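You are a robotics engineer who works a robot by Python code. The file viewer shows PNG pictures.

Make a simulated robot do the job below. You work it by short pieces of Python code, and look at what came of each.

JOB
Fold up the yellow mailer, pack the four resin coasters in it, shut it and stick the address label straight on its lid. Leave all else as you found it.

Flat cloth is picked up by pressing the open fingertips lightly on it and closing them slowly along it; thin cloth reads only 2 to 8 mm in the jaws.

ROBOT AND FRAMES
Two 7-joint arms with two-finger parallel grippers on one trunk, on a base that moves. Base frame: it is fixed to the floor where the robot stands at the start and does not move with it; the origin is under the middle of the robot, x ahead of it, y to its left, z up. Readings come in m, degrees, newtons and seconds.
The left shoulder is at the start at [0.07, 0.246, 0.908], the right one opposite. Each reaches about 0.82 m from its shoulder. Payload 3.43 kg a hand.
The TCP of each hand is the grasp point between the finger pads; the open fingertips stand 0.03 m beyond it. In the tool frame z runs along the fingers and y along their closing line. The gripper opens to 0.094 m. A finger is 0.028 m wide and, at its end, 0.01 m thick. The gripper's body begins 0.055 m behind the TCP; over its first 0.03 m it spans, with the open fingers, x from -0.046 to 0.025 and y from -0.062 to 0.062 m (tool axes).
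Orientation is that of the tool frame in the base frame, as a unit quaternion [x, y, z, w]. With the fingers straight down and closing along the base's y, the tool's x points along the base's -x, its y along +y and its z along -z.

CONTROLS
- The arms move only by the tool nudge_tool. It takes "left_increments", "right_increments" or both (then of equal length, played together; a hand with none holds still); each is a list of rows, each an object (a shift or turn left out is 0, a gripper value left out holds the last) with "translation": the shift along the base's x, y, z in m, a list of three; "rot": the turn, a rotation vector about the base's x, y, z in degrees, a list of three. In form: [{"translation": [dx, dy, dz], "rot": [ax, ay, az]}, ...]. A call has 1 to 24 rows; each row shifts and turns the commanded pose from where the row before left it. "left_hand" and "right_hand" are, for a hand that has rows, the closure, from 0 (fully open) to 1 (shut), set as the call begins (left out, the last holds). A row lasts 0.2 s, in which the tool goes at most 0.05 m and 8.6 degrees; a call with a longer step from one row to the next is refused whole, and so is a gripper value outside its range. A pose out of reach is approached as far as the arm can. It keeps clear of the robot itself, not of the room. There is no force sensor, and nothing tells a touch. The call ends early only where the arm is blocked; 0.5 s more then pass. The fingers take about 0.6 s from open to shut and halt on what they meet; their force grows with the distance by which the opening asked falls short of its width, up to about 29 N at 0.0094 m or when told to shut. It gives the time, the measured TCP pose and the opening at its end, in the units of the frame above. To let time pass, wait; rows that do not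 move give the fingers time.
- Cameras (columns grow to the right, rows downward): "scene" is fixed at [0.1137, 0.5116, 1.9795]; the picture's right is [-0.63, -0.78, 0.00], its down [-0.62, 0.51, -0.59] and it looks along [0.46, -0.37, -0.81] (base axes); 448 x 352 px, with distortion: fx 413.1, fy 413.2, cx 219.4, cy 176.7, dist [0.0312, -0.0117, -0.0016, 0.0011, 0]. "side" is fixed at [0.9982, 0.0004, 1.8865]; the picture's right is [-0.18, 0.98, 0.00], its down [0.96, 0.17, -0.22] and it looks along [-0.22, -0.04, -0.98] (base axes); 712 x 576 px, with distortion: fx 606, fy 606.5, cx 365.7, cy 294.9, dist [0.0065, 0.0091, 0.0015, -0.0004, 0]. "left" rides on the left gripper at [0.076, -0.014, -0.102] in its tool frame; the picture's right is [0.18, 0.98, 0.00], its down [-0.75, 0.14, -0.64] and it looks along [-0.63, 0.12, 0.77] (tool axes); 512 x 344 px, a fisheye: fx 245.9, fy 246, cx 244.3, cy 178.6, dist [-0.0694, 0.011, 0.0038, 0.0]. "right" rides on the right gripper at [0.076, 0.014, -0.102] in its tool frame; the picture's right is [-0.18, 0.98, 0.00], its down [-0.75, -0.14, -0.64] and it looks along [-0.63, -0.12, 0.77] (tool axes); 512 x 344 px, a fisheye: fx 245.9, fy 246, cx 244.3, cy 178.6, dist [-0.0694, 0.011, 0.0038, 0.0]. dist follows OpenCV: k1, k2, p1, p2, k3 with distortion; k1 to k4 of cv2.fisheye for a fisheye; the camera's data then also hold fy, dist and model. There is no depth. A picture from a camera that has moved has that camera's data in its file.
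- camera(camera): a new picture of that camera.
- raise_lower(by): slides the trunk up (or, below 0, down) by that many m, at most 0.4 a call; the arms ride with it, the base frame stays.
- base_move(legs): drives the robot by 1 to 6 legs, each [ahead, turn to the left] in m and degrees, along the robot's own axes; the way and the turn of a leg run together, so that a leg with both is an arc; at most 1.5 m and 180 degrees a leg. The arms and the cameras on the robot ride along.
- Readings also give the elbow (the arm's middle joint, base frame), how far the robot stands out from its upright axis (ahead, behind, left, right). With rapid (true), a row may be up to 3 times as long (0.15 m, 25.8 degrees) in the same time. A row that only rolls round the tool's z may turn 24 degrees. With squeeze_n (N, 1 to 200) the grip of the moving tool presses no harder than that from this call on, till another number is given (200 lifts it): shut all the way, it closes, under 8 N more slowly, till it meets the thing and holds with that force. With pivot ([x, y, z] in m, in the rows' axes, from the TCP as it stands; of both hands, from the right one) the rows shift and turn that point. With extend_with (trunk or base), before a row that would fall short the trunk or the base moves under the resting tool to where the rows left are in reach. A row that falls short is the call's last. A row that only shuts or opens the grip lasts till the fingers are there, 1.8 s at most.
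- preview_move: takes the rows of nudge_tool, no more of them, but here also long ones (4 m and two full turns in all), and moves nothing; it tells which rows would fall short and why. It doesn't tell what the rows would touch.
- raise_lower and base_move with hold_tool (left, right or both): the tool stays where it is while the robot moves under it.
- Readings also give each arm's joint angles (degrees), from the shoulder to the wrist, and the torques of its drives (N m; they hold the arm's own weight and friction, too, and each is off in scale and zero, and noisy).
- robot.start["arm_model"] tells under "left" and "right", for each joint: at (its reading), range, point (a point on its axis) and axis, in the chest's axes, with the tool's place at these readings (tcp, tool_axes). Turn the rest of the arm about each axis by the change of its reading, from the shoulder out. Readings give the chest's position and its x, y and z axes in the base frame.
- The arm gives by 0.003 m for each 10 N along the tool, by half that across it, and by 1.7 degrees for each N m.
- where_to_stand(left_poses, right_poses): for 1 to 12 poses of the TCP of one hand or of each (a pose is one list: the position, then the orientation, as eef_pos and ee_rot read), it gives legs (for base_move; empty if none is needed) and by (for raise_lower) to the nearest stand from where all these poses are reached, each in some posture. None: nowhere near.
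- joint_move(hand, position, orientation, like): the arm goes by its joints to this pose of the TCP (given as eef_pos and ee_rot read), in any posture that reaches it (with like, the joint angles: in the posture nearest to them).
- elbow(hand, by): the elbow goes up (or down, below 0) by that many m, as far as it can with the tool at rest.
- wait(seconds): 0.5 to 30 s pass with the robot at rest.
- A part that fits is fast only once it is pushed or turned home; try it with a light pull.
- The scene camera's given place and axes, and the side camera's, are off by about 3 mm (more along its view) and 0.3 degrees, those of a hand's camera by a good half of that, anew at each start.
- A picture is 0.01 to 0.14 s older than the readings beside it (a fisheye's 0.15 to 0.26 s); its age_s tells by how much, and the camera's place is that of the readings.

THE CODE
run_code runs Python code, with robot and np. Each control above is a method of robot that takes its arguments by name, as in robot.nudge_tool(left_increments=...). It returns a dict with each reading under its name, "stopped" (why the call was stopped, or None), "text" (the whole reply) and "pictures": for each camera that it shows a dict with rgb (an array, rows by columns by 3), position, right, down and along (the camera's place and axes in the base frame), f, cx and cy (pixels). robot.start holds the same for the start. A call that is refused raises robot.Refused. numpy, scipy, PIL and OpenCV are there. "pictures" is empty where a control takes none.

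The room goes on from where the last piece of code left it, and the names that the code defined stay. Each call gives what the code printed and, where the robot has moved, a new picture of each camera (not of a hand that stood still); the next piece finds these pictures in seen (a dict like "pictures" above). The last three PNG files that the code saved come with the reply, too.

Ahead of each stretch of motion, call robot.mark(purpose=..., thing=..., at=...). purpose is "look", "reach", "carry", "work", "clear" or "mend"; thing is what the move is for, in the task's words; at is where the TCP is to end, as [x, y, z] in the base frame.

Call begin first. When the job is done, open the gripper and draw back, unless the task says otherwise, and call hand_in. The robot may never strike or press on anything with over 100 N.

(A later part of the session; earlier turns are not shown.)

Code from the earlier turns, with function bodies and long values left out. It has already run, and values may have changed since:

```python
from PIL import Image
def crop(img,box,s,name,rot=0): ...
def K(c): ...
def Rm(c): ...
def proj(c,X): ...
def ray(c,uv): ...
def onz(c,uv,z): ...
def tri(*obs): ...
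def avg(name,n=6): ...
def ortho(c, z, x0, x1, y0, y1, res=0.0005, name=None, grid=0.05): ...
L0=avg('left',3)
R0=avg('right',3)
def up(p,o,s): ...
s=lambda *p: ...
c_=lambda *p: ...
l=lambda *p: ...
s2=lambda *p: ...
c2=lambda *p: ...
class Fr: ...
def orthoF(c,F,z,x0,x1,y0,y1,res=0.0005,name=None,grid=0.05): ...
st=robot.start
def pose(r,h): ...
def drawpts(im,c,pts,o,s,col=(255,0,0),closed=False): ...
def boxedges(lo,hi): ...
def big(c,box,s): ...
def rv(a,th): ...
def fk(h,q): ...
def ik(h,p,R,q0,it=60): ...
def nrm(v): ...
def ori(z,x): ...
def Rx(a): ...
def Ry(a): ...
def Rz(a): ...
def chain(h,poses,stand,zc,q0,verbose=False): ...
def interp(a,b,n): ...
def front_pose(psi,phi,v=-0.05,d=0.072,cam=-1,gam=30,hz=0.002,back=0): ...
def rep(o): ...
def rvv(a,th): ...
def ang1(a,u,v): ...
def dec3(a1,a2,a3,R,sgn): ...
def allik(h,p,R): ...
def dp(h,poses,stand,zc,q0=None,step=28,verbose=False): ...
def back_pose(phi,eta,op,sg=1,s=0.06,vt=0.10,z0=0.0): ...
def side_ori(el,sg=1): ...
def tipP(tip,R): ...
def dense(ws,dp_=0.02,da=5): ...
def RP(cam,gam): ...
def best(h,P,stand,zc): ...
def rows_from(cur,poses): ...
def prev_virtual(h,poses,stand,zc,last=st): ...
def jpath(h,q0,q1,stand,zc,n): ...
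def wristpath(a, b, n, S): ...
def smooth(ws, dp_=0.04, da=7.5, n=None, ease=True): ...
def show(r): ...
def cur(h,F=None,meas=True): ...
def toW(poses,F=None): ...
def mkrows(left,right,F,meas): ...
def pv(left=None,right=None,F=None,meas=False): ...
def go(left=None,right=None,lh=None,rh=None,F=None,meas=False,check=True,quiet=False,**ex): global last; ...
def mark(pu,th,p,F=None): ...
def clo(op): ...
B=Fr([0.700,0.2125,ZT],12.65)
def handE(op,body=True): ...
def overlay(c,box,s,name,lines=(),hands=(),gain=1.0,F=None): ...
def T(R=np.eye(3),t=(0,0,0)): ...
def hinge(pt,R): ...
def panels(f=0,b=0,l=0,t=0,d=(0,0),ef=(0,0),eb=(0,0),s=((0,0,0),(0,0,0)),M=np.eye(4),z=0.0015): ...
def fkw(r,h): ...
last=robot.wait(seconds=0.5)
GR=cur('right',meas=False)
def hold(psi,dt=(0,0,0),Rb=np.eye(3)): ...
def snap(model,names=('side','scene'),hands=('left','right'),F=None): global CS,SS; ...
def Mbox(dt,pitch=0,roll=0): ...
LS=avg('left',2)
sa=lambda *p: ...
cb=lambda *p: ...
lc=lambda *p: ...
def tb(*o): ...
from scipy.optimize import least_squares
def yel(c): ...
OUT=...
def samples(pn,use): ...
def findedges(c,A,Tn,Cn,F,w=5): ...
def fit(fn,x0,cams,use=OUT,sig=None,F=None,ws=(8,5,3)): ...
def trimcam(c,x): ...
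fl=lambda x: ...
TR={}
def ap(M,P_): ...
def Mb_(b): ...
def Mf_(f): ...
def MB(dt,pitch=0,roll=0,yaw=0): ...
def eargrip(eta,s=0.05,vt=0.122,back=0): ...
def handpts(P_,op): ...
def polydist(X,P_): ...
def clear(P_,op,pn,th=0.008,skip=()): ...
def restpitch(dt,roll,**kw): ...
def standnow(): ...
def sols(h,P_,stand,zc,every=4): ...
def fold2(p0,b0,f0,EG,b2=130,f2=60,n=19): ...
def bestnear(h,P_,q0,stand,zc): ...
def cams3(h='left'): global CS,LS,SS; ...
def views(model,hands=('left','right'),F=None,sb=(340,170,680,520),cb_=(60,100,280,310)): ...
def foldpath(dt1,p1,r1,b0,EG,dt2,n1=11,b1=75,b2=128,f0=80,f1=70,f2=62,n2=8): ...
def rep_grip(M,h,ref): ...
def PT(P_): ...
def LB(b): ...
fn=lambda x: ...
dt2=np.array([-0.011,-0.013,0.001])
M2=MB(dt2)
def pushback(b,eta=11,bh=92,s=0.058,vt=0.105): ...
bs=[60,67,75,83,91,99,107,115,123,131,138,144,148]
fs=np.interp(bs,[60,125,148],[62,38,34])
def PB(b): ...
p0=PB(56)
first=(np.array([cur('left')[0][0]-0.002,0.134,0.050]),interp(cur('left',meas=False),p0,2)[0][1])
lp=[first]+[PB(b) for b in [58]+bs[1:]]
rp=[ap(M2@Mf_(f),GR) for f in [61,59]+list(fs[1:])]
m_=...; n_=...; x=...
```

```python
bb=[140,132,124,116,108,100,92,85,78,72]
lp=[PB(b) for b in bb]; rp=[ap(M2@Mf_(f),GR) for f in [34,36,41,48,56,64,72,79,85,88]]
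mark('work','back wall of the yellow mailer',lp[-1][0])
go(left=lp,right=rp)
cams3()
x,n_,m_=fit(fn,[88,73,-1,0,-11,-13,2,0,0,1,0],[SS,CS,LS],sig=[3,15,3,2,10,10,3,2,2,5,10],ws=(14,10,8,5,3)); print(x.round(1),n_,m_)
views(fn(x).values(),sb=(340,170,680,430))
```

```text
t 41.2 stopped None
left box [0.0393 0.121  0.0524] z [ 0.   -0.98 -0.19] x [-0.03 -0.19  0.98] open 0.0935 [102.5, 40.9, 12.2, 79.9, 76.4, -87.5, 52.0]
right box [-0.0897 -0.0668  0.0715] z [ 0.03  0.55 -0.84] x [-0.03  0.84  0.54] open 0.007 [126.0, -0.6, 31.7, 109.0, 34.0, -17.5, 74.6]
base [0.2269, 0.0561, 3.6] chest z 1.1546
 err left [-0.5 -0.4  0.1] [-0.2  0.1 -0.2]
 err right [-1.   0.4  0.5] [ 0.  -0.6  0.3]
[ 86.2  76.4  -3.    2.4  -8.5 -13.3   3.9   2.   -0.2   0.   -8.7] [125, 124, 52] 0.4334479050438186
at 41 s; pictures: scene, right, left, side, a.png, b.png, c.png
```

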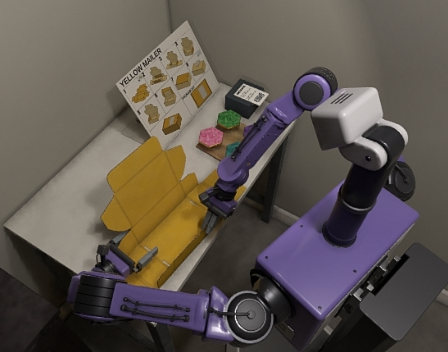

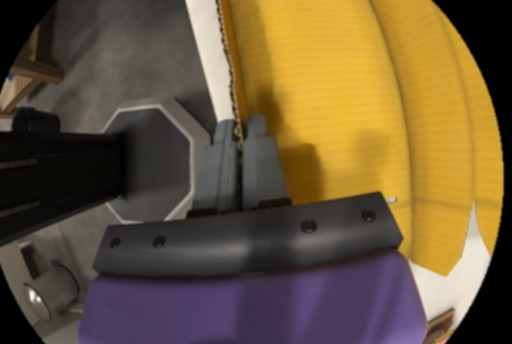

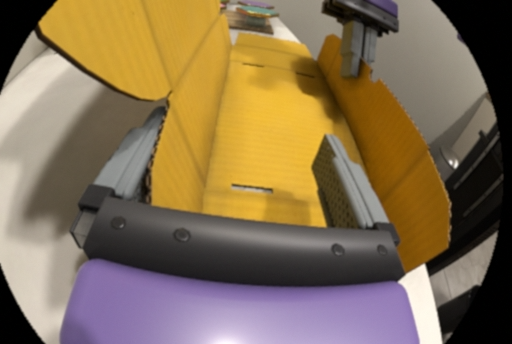

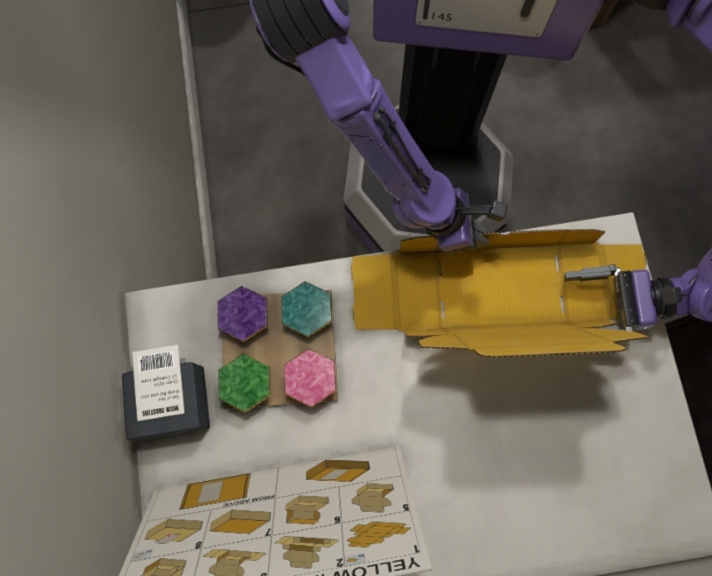

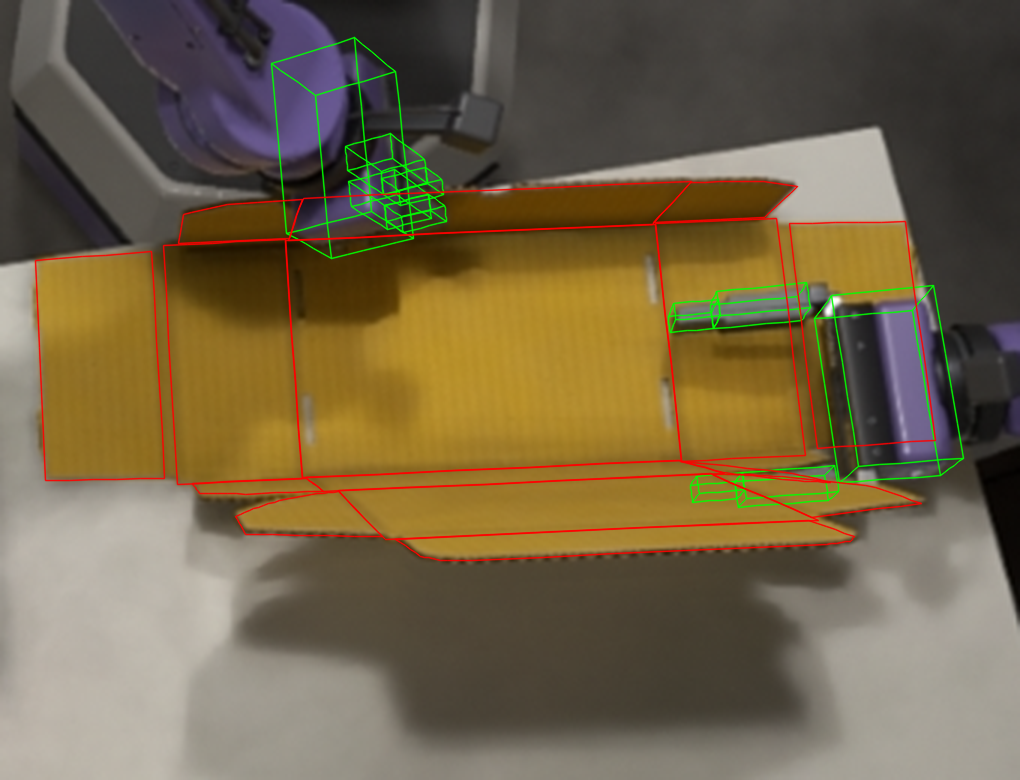

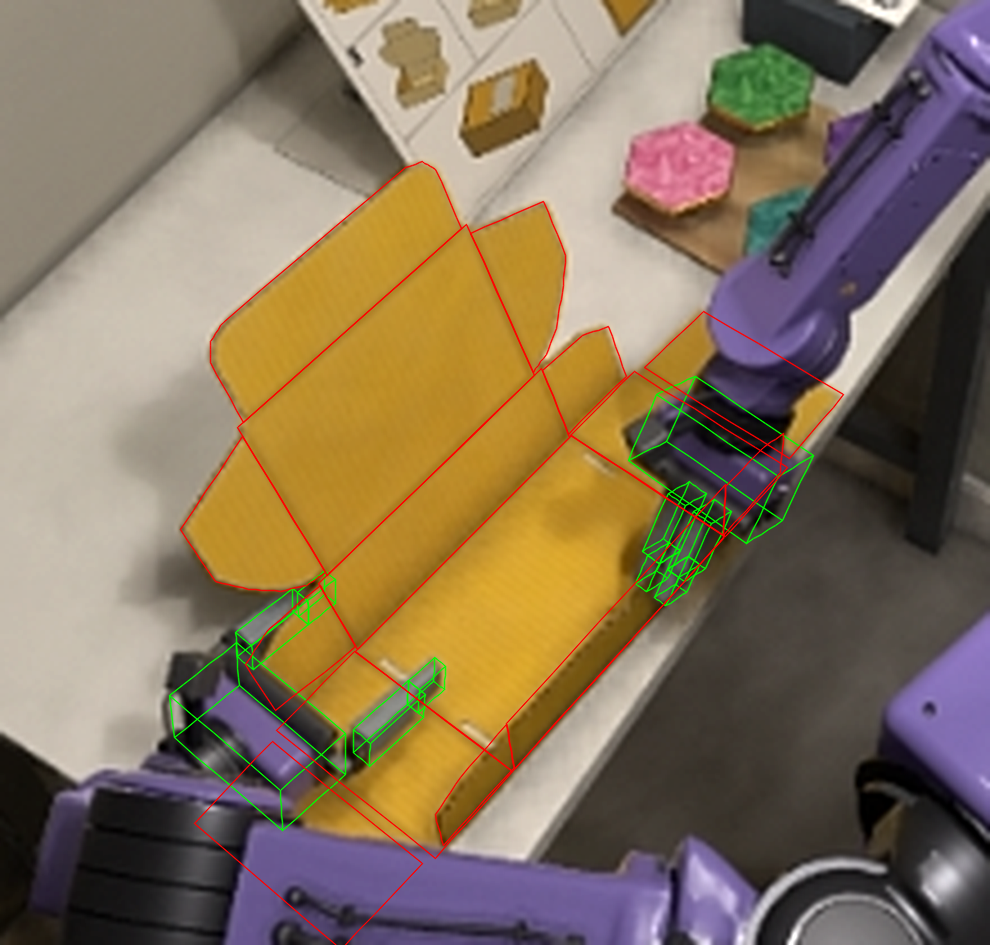

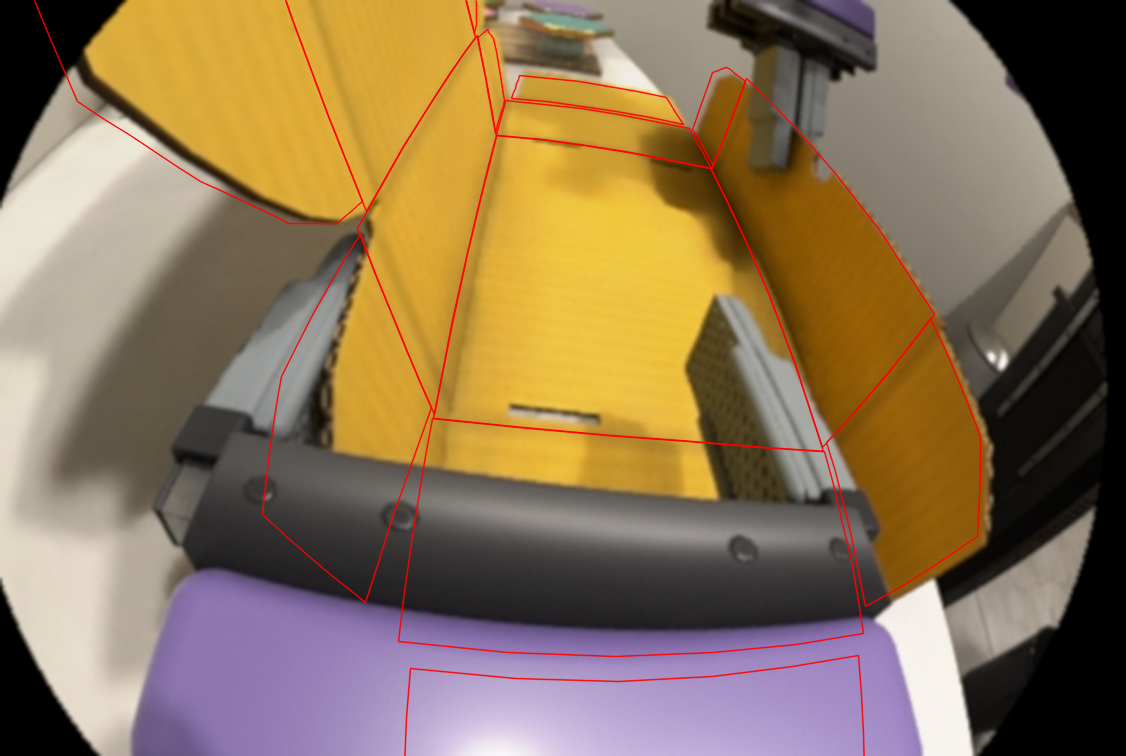

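```python
dt2=np.array([-0.010,-0.013,0.0]); M2=MB(dt2)
EG3=eargrip(14,0.051,0.102)
G=ap(M2@Mb_(88.5),EG3); print(G[0],cur('left')[0])
print(clear(G,0.007,panels(f=88,b=88.5,M=M2),0.012))
mark('reach','back wall of the yellow mailer',G[0])
go(left=smooth([cur('left',meas=False),G],n=3)+[G]*2,lh=1)
p,R=cur('right',meas=False)
up1=(p-0.055*R[:,2]+[0,0,0.005],R)
mark('clear','front wall of the yellow mailer',up1[0])
go(right=[(p,R),(p,R),(p-0.012*R[:,2],R),(p-0.035*R[:,2],R),up1],rh=0.1)
cams3()
x,n_,m_=fit(fn,[75,88,-1,0,-10,-13,0,0,0,0,0],[SS,CS,LS],sig=[20,3,3,2,10,10,2,1,1,5,1],ws=(20,14,10,8,5,3)); print(x.round(1),n_,m_)
views(fn(x).values(),sb=(340,170,680,430))
```

```text
[0.06602501 0.11810887 0.05973769] [0.03926021 0.12104035 0.0524    ]
['tip+/back 2', 'tip+/lid 8', 'tip+/ebL 2', 'tip+/dL 11', 'tip-/back 2', 'tip-/lid 8', 'tip-/ebL 2', 'tip-/dL 11', 'fin+/back 6', 'fin+/ebL 2', 'fin+/dL 11', 'fin-/back 6', 'fin-/ebL 2', 'fin-/dL 11', 'body/ebL 4', 'motor/ebL 11']
t 42.3 stopped None
left box [0.0644 0.1177 0.0587] z [-0.01 -0.97 -0.23] x [ 0.03 -0.23  0.97] open 0.0063 [102.1, 38.2, 13.0, 74.8, 75.8, -87.6, 60.3]
right box [-0.0887 -0.0665  0.0721] z [ 0.04  0.54 -0.84] x [-0.01  0.84  0.54] open 0.007 [126.2, -0.6, 31.7, 109.1, 34.4, -17.6, 75.2]
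base [0.2269, 0.0561, 3.6] chest z 1.1546
 err left [-1.6 -0.4 -1. ] [-0.8  0.2 -0.1]
t 44.2 stopped None
left box [0.0643 0.1175 0.0601] z [-0.01 -0.97 -0.23] x [ 0.03 -0.23  0.97] open 0.0063 [102.5, 38.1, 12.8, 75.1, 75.7, -87.3, 60.4]
right box [-0.0919 -0.0988  0.1213] z [ 0.04  0.55 -0.84] x [-0.02  0.84  0.55] open 0.0846 [136.1, 3.7, 29.5, 114.7, 35.0, -24.2, 78.2]
base [0.227, 0.0561, 3.6] chest z 1.1546
 err right [-1.6 -1.6 -0.8] [ 0.1 -0.4 -0.2]
[ 54.5  90.2  -0.1  -0.3 -10.1 -12.5   4.9   2.6   1.1  -0.9   9.8] [116, 124, 78] 0.4313731366316157
at 44 s; pictures: scene, right, left, side, a.png, b.png, c.png
```

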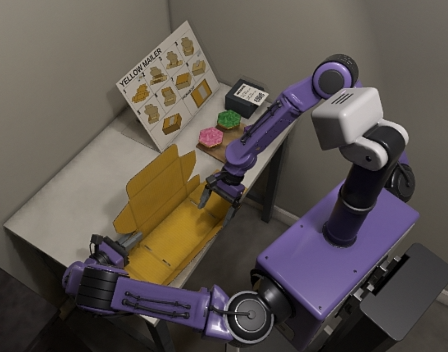

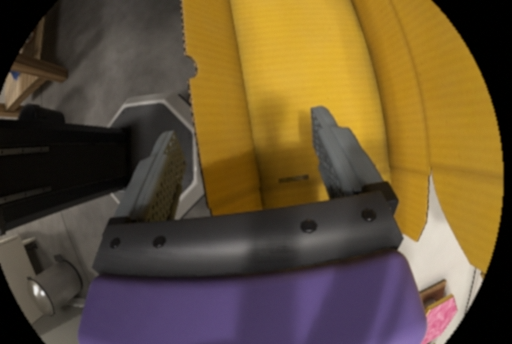

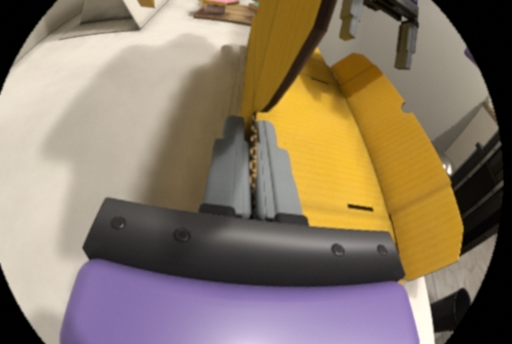

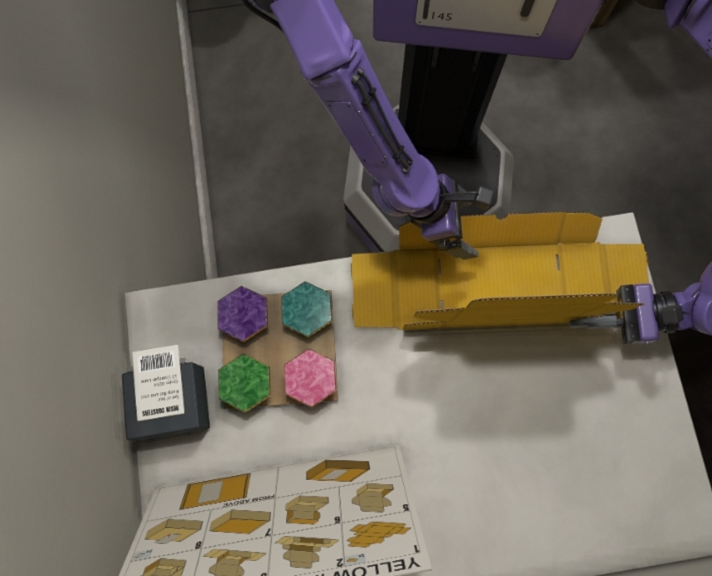

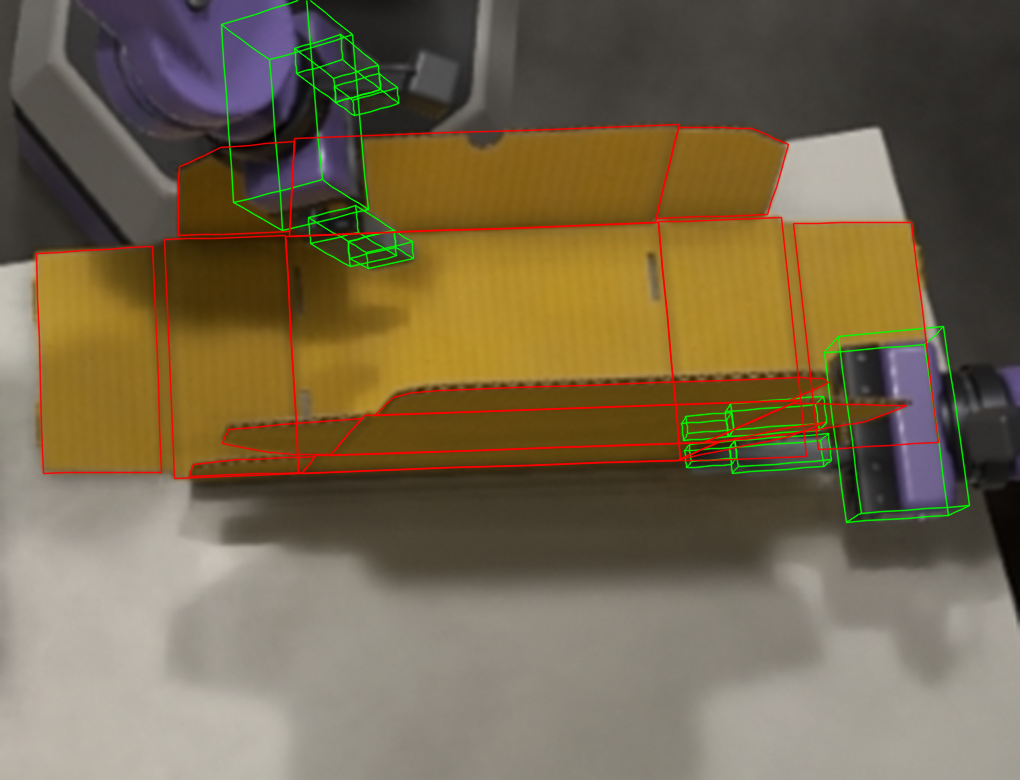

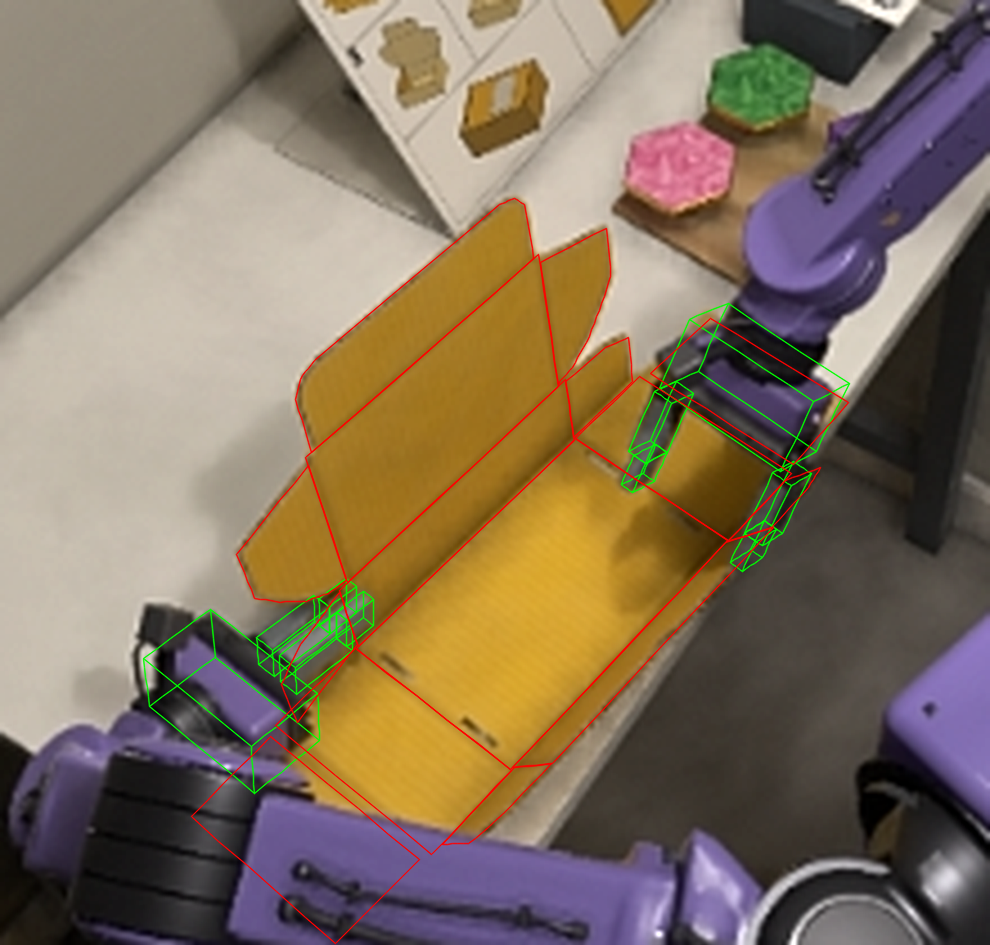

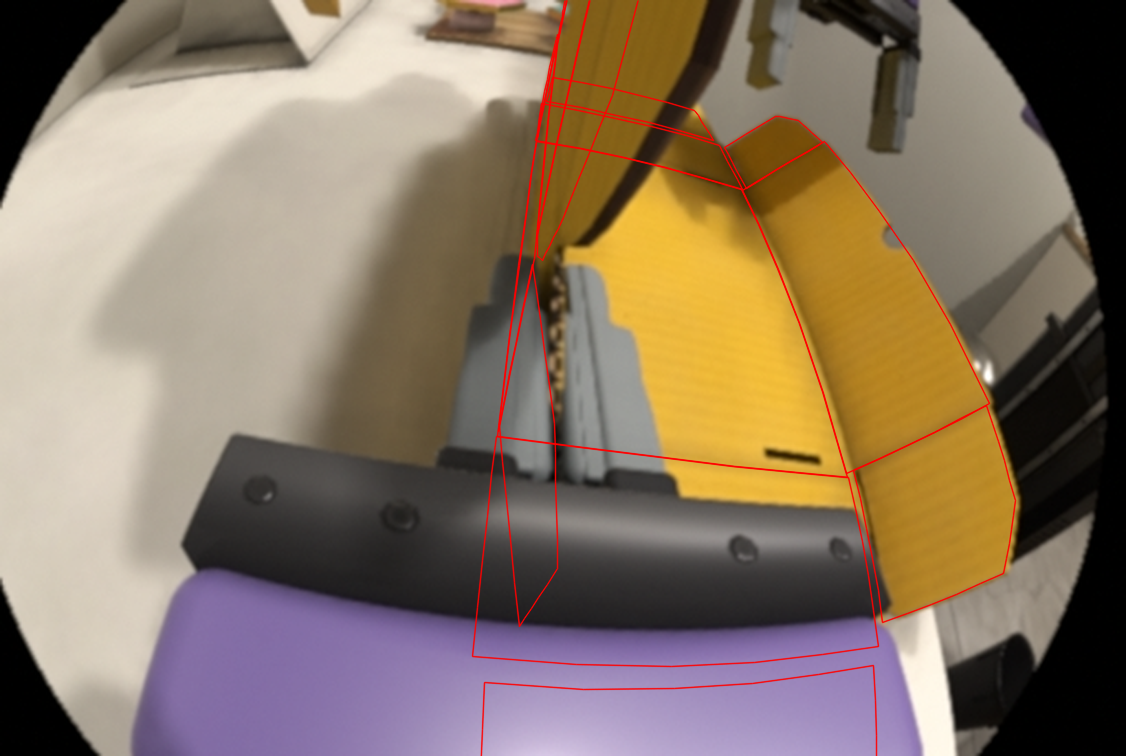

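```python
def fingov(c,r,h,box,s):
    p,R=pose(r,h); im=np.clip(big(c,box,s)*1.3,0,255).astype(np.uint8)
    for e in handE(r[h+'_opening'],False)+[np.linspace([.025,-.05,-.055],[.025,.05,-.055],12)]: drawpts(im,c,e@R.T+p,box[:2],s,(0,255,0))
    return im
Image.fromarray(fingov(L0,st,'left',(70,90,420,260),4)).save('a.png')
Image.fromarray(fingov(R0,st,'right',(70,90,420,260),4)).save('b.png')
```

```text
at 44 s; pictures: a.png, b.png
```

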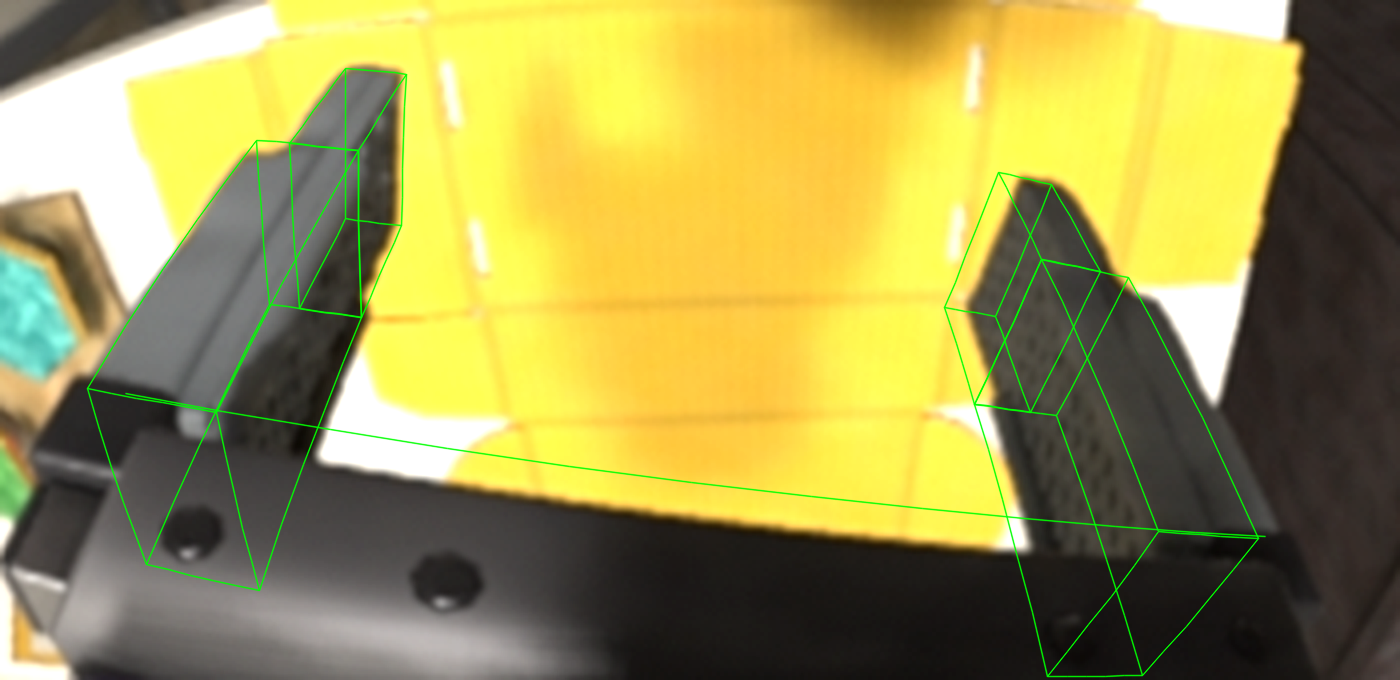

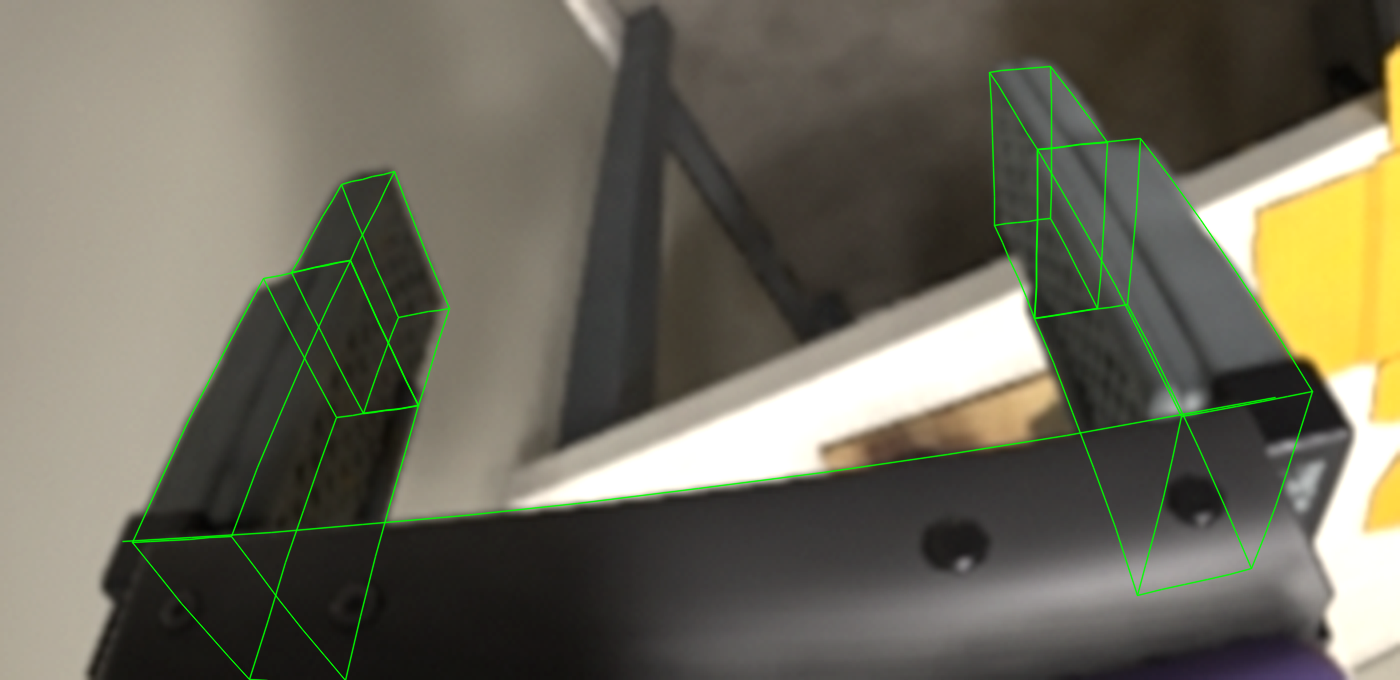

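```python
pR,RR_=pose(st,'right'); pL,RL_=pose(st,'left')
def onplane(c,uv,p0,n):
    d=ray(c,uv); return c['position']+d*((p0-c['position'])@n)/(d@n)
scr=[(onplane(R0,up(q,(70,90),4),pR+0.025*RR_[:,0],RR_[:,0])-pR)@RR_ for q in[(180,610),(355,603),(955,545),(1195,500)]]; print(np.round(scr,4))
X3=np.array(scr+[[.014,-.0471,.03],[-.014,-.0471,.03],[.014,.0471,.03],[-.014,.0471,.03]]); U2=np.array([up(q,(70,90),4) for q in[(192,533),(447,580),(1070,638),(1250,638),(402,76),(396,225),(1020,179),(968,305)]])
def trimhand(c,x):
    c=dict(c); A_=Rm(c).T; return trimcam(c,np.r_[A_@x[:3],A_@x[3:]])
A,Tn,Cn=samples(panels(),OUT); e=findedges(L0,A,Tn,Cn,B,4)
s_=least_squares(lambda x:np.r_[(proj(trimhand(L0,x),X3@RL_.T+pL)-U2).ravel(),0.4*((proj(trimhand(L0,x),B.w(A))-e[0])*e[1]).sum(1)[e[2]],x[:3]/3,x[3:]/0.3],np.zeros(6),loss='soft_l1'); TR['left']=s_.x; print(s_.x.round(2),s_.fun[:16].round(1))
TR['right']=np.zeros(6)
def cams3(h='left'):
    global SS,CS,LS,RS
    SS=trimcam(avg('side',3),TR['side']); CS=trimcam(avg('scene',3),TR['scene']); LS=trimhand(avg('left',2),TR['left']); RS=avg('right',2)
def views(model,hands=('left','right'),F=None,sb=(340,170,680,430),cb_=(90,130,280,310),hc='right',ss=3,cs=5):
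    model=list(model)
    overlay(SS,sb,ss,'a.png',model,hands,F=F); overlay(CS,cb_,cs,'b.png',model,hands,1.3,F=F); overlay(LS if hc=='left' else RS,(0,0,512,344),2,'c.png',model,F=F)
cams3()
fn=lambda x:panels(f=x[0],b=x[1],l=x[2],t=x[3],M=MB(x[4:7]/1000,x[7],x[8],x[9]))
x,n_,m_=fit(fn,[55,88,-1,0,-10,-13,2,0,0,0],[SS,CS,LS,RS],sig=[20,3,3,2,10,10,5,3,3,5],ws=(8,5,3)); print(x.round(1),n_,m_)
Mx=MB(x[4:7]/1000,x[7],x[8],x[9]); g_l=rep_grip(Mx@Mb_(x[1]),'left',EG3)
print(fn(x)['bot'].round(4))
```

```text
[[ 0.025  -0.0389 -0.0632]
 [ 0.025  -0.0213 -0.063 ]
 [ 0.025   0.0218 -0.0633]
 [ 0.025   0.0394 -0.0632]]
[-1.22 -2.38  5.11 -0.46  0.    0.07] [ 0.4  0.3 -0.2 -0.3  0.5  0.1 -0.5 -0.2  0.1 -1.1  0.5  0.9 -1.2 -1.5
 -2.4  1.7]
[ 56.3  86.1   2.4   0.7 -10.2 -12.4   1.7  -0.1   1.2  -0.8] [104, 129, 73, 40] 0.4418498143476853
left [0.1283 0.133  0.007 ] [0.1328 0.1311 0.0015] [ 0.7 -2.1  1.7]
[[-0.0863 -0.1283  0.0008]
 [ 0.0627 -0.1304  0.0009]
 [ 0.0659  0.1015  0.0057]
 [-0.083   0.1036  0.0055]
 [-0.0863 -0.1283  0.0008]]
at 44 s; pictures: none, as the robot has not moved
```

```python
M3=MB((-0.0102,-0.0124,0),0,0,-0.8)
def tipverts(op,which=0):
    ys={0:(-op/2-.01,op/2+.01),1:(op/2,op/2+.01),-1:(-op/2-.01,-op/2)}[which]
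    return np.array([[a,b,.03] for a in(-.014,.014) for b in ys])
def peg(R,pt,m,op=0.0,which=0,gap=0.0035,soft=0.003):
    V=tipverts(op,which)@R.T; d=V@m; w=np.exp(-(d-d.min())/soft); w/=w.sum(); c=w@V
    c=c+m*(d.min()-c@m)
    return np.array(pt)+gap*m-c,R
def dirR(el,az,xh=(0,0,1)):
    # fingers point along azimuth az (deg from +u, to the left), el below level
    return ori([np.cos(np.radians(el))*np.cos(np.radians(az)),np.cos(np.radians(el))*np.sin(np.radians(az)),-np.sin(np.radians(el))],xh)
def earpeg(e,R,sg,back,ang,r=0.052,s=0.036,**k):
    Mw=(Mb_(ang) if back else Mf_(ang))@hinge([0,sg*.114,.0015],Rx(sg*e))
    pt=ap(Mw,(np.array([(1 if back else -1)*(.0745+s),sg*(.114+r),.0015]),np.eye(3)))[0]
    return peg(R,pt,-Mw[:3,2],**k)
es=[-8,5,18,32,46,60,74,88,102,115,128]
ep=[ap(M3,earpeg(e,dirR(35,np.interp(e,[0,90],[92,75])),-1,True,88.5)) for e in es]
for e,P_ in zip(es,ep): print(e,P_[0].round(3),clear(P_,0.0,panels(f=56,b=88.5,eb=(0,max(e,0)),M=M3),0.012))
a=cur('right',meas=False)
appr=smooth([a,(np.array([-0.01,-0.215,0.12]),interp(a,ep[0],2)[0][1]),(ep[0][0]+[0.004,-0.04,0.022],ep[0][1]),ep[0]],0.04,7)
for P_ in appr: print(P_[0].round(3),clear(P_,0.0,panels(f=56,b=88.5,M=M3),0.015))
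print(pv(right=appr+ep[1:]))
```

```text
-8 [ 0.085 -0.202  0.056] ['tip-/ebR 9', 'fin-/ebR 4']
5 [ 0.073 -0.208  0.051] ['tip+/ebR 12', 'tip-/ebR 2', 'fin-/ebR -1']
18 [ 0.06  -0.21   0.047] ['tip+/ebR 12', 'tip-/ebR 2', 'fin-/ebR 2']
32 [ 0.046 -0.207  0.045] ['tip+/ebR 11', 'tip-/ebR 2', 'fin-/ebR 6']
46 [ 0.034 -0.2    0.045] ['tip+/ebR 10', 'tip-/ebR 2', 'fin-/ebR 10']
60 [ 0.024 -0.191  0.045] ['tip+/ebR 8', 'tip-/ebR 2']
74 [ 0.016 -0.18   0.045] ['tip+/ebR 7', 'tip-/ebR 2']
88 [ 0.01  -0.167  0.045] ['tip+/ebR 5', 'tip-/ebR 2']
102 [ 0.005 -0.153  0.045] ['tip+/ebR 3', 'tip-/ebR 2']
115 [ 0.001 -0.14   0.045] ['tip+/ebR 2', 'tip-/ebR 4']
128 [ 0.003 -0.128  0.045] ['tip+/ebR 2', 'tip-/ebR 6']
[-0.081 -0.122  0.122] []
[-0.065 -0.155  0.122] []
[-0.044 -0.186  0.121] []
[-0.016 -0.211  0.12 ] []
[ 0.018 -0.226  0.115] []
[ 0.052 -0.235  0.104] []
[ 0.084 -0.242  0.086] []
[ 0.087 -0.22   0.064] ['tip-/ebR 12']
[ 0.085 -0.202  0.056] ['tip-/ebR 9', 'fin-/ebR 4']
every row is in reach
at 44 s; pictures: scene, side
```

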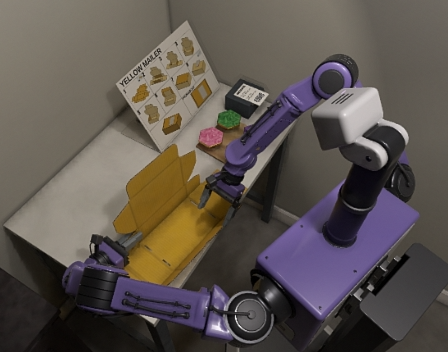

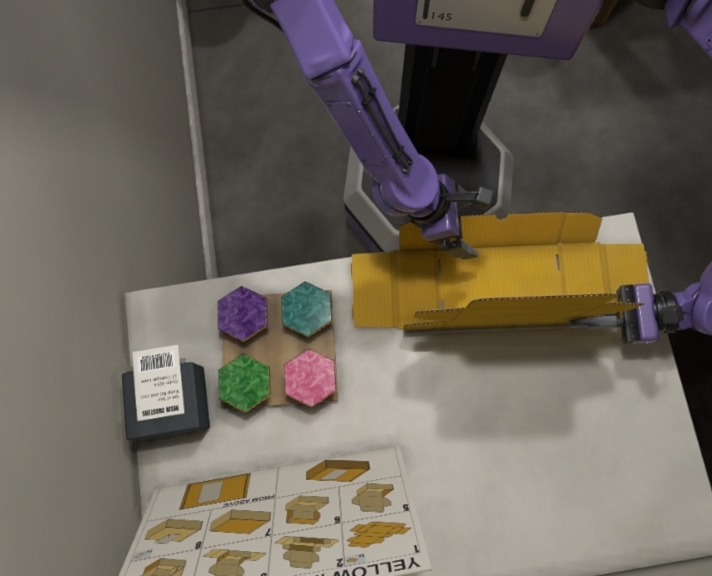

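```python
def EBR(e): return ap(M3,earpeg(e,dirR(35,np.interp(e,[0,90],[92,75])),-1,True,88.5))
pl,Rl=cur('left',meas=False); Lh=(pl+[0,0,-0.0035],Rx(-0.9)@Rl)
mark('reach','back-right ear of the yellow mailer',ep[0][0])
go(right=appr,left=interp((pl,Rl),Lh,4),rh=1,quiet=True)
mark('work','back-right ear of the yellow mailer',EBR(122)[0])
go(right=[EBR(e) for e in(5,20,36,52,68,84,99,112,122)])
last=robot.wait(seconds=6)
cams3(); E122=(SS,CS,LS,RS)
mark('clear','back-right ear of the yellow mailer',EBR(35)[0])
go(right=[EBR(e) for e in(112,97,80,62,46,35)])
cams3()
views(panels(f=56,b=88.5,eb=(0,57),M=M3).values())
```

```text
t 48.9 stopped None
left box [0.0643 0.1209 0.0554] z [-0.02 -0.97 -0.23] x [ 0.02 -0.23  0.97] open 0.0073 [100.8, 38.0, 13.7, 73.1, 75.6, -89.1, 61.1]
right box [ 0.0007 -0.1352  0.0443] z [ 0.23  0.79 -0.57] x [0.15 0.55 0.82] open 0.0 [103.6, 23.2, 37.0, 94.3, 45.9, -24.9, 54.1]
base [0.2269, 0.0561, 3.6] chest z 1.1546
 err right [-0.8 -2.1 -0.3] [-0.  -0.3 -0.2]
t 56.5 stopped None
left box [0.0665 0.1192 0.0553] z [-0.01 -0.97 -0.22] x [ 0.02 -0.22  0.97] open 0.0068 [100.8, 38.2, 13.8, 73.5, 76.0, -88.6, 60.7]
right box [ 0.0417 -0.2047  0.0441] z [ 0.08  0.82 -0.57] x [0.05 0.57 0.82] open 0.0 [101.6, 20.0, 30.2, 73.7, 42.5, -55.2, 70.1]
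base [0.2269, 0.0561, 3.6] chest z 1.1546
 err right [-1.7  0.8 -1. ] [ 0.3 -0.2 -0.2]
at 57 s; pictures: scene, right, left, side, a.png, b.png, c.png
```

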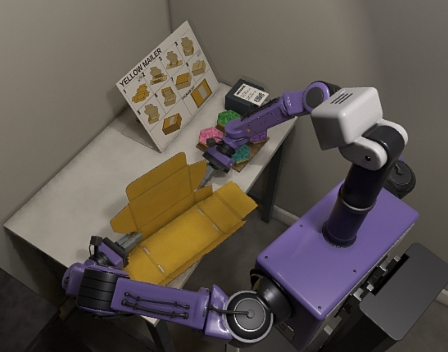

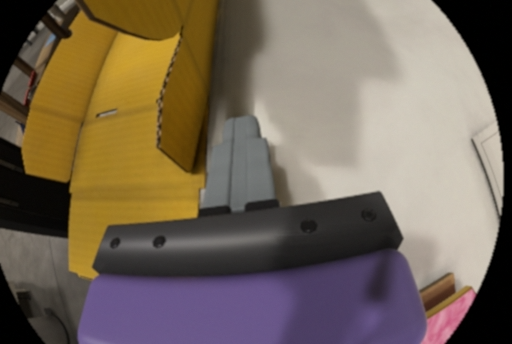

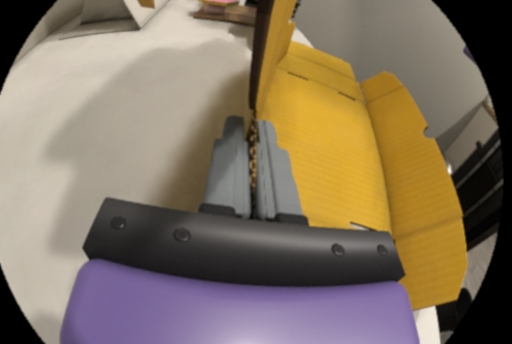

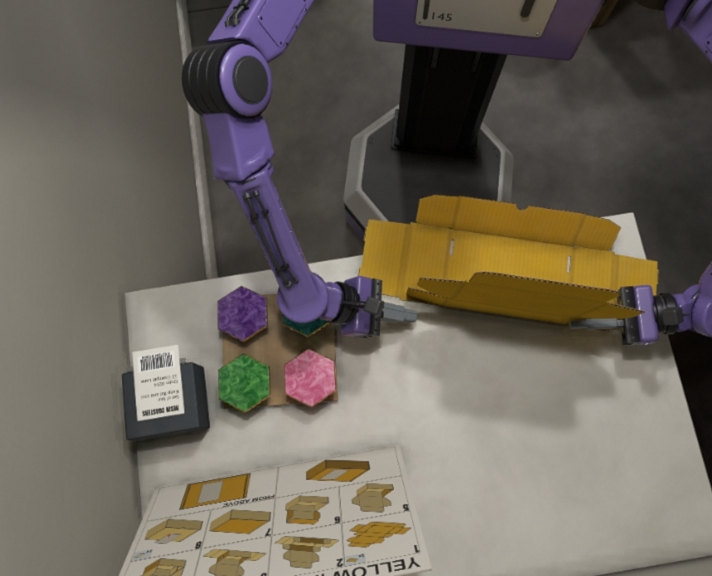

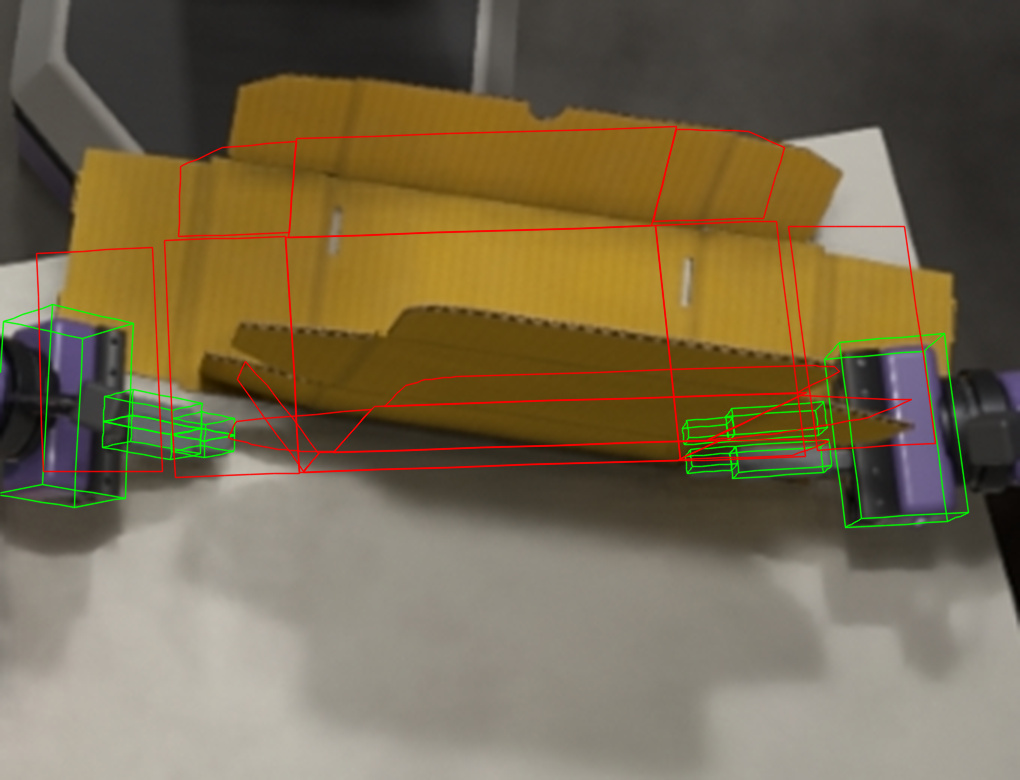

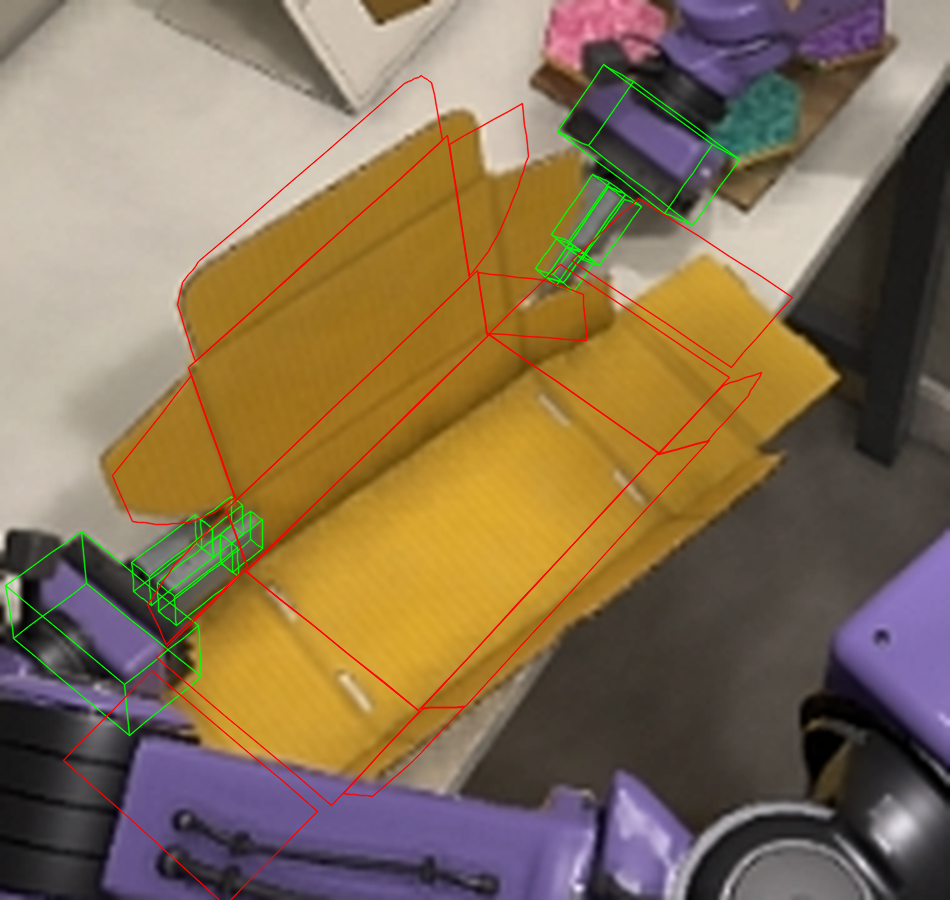

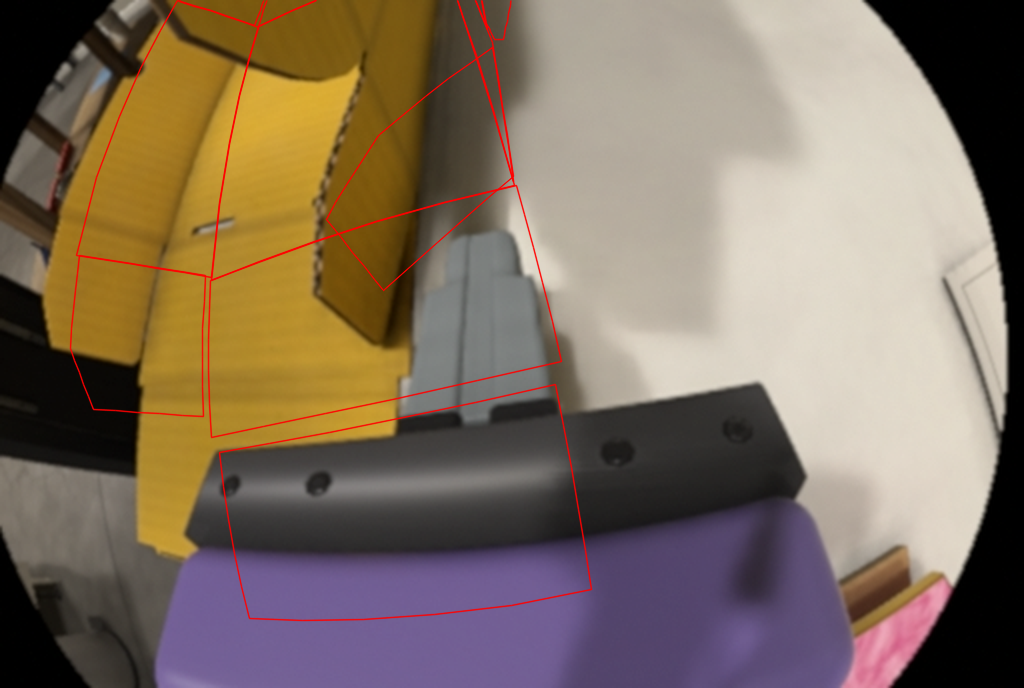

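```python
fn=lambda x:panels(f=x[0],b=x[1],l=x[2],t=x[3],M=MB(x[4:7]/1000,x[7],x[8],x[9]),eb=(x[10],x[11]))
x,n_,m_=fit(fn,[56,88,0,0,-29,12,0,0,0,-10.5,10,12],[SS,CS,LS,RS],sig=[10,3,3,2,10,10,2,1,1,5,3,15],ws=(14,10,8,5,3)); print(x.round(1),n_,m_)
overlay(E122[0],(340,170,680,430),3,'a.png',[])
overlay(E122[3],(0,0,512,344),2,'b.png',[])
overlay(SS,(340,170,680,430),3,'c.png',fn(x).values(),['left','right'])
```

```text
[ 54.3  89.3  -0.2   0.6 -27.6  16.5   0.5   1.6  -0.2 -11.5  13.7   7.9] [96, 151, 66, 53] 0.35946125986939764
at 57 s; pictures: a.png, b.png, c.png
```

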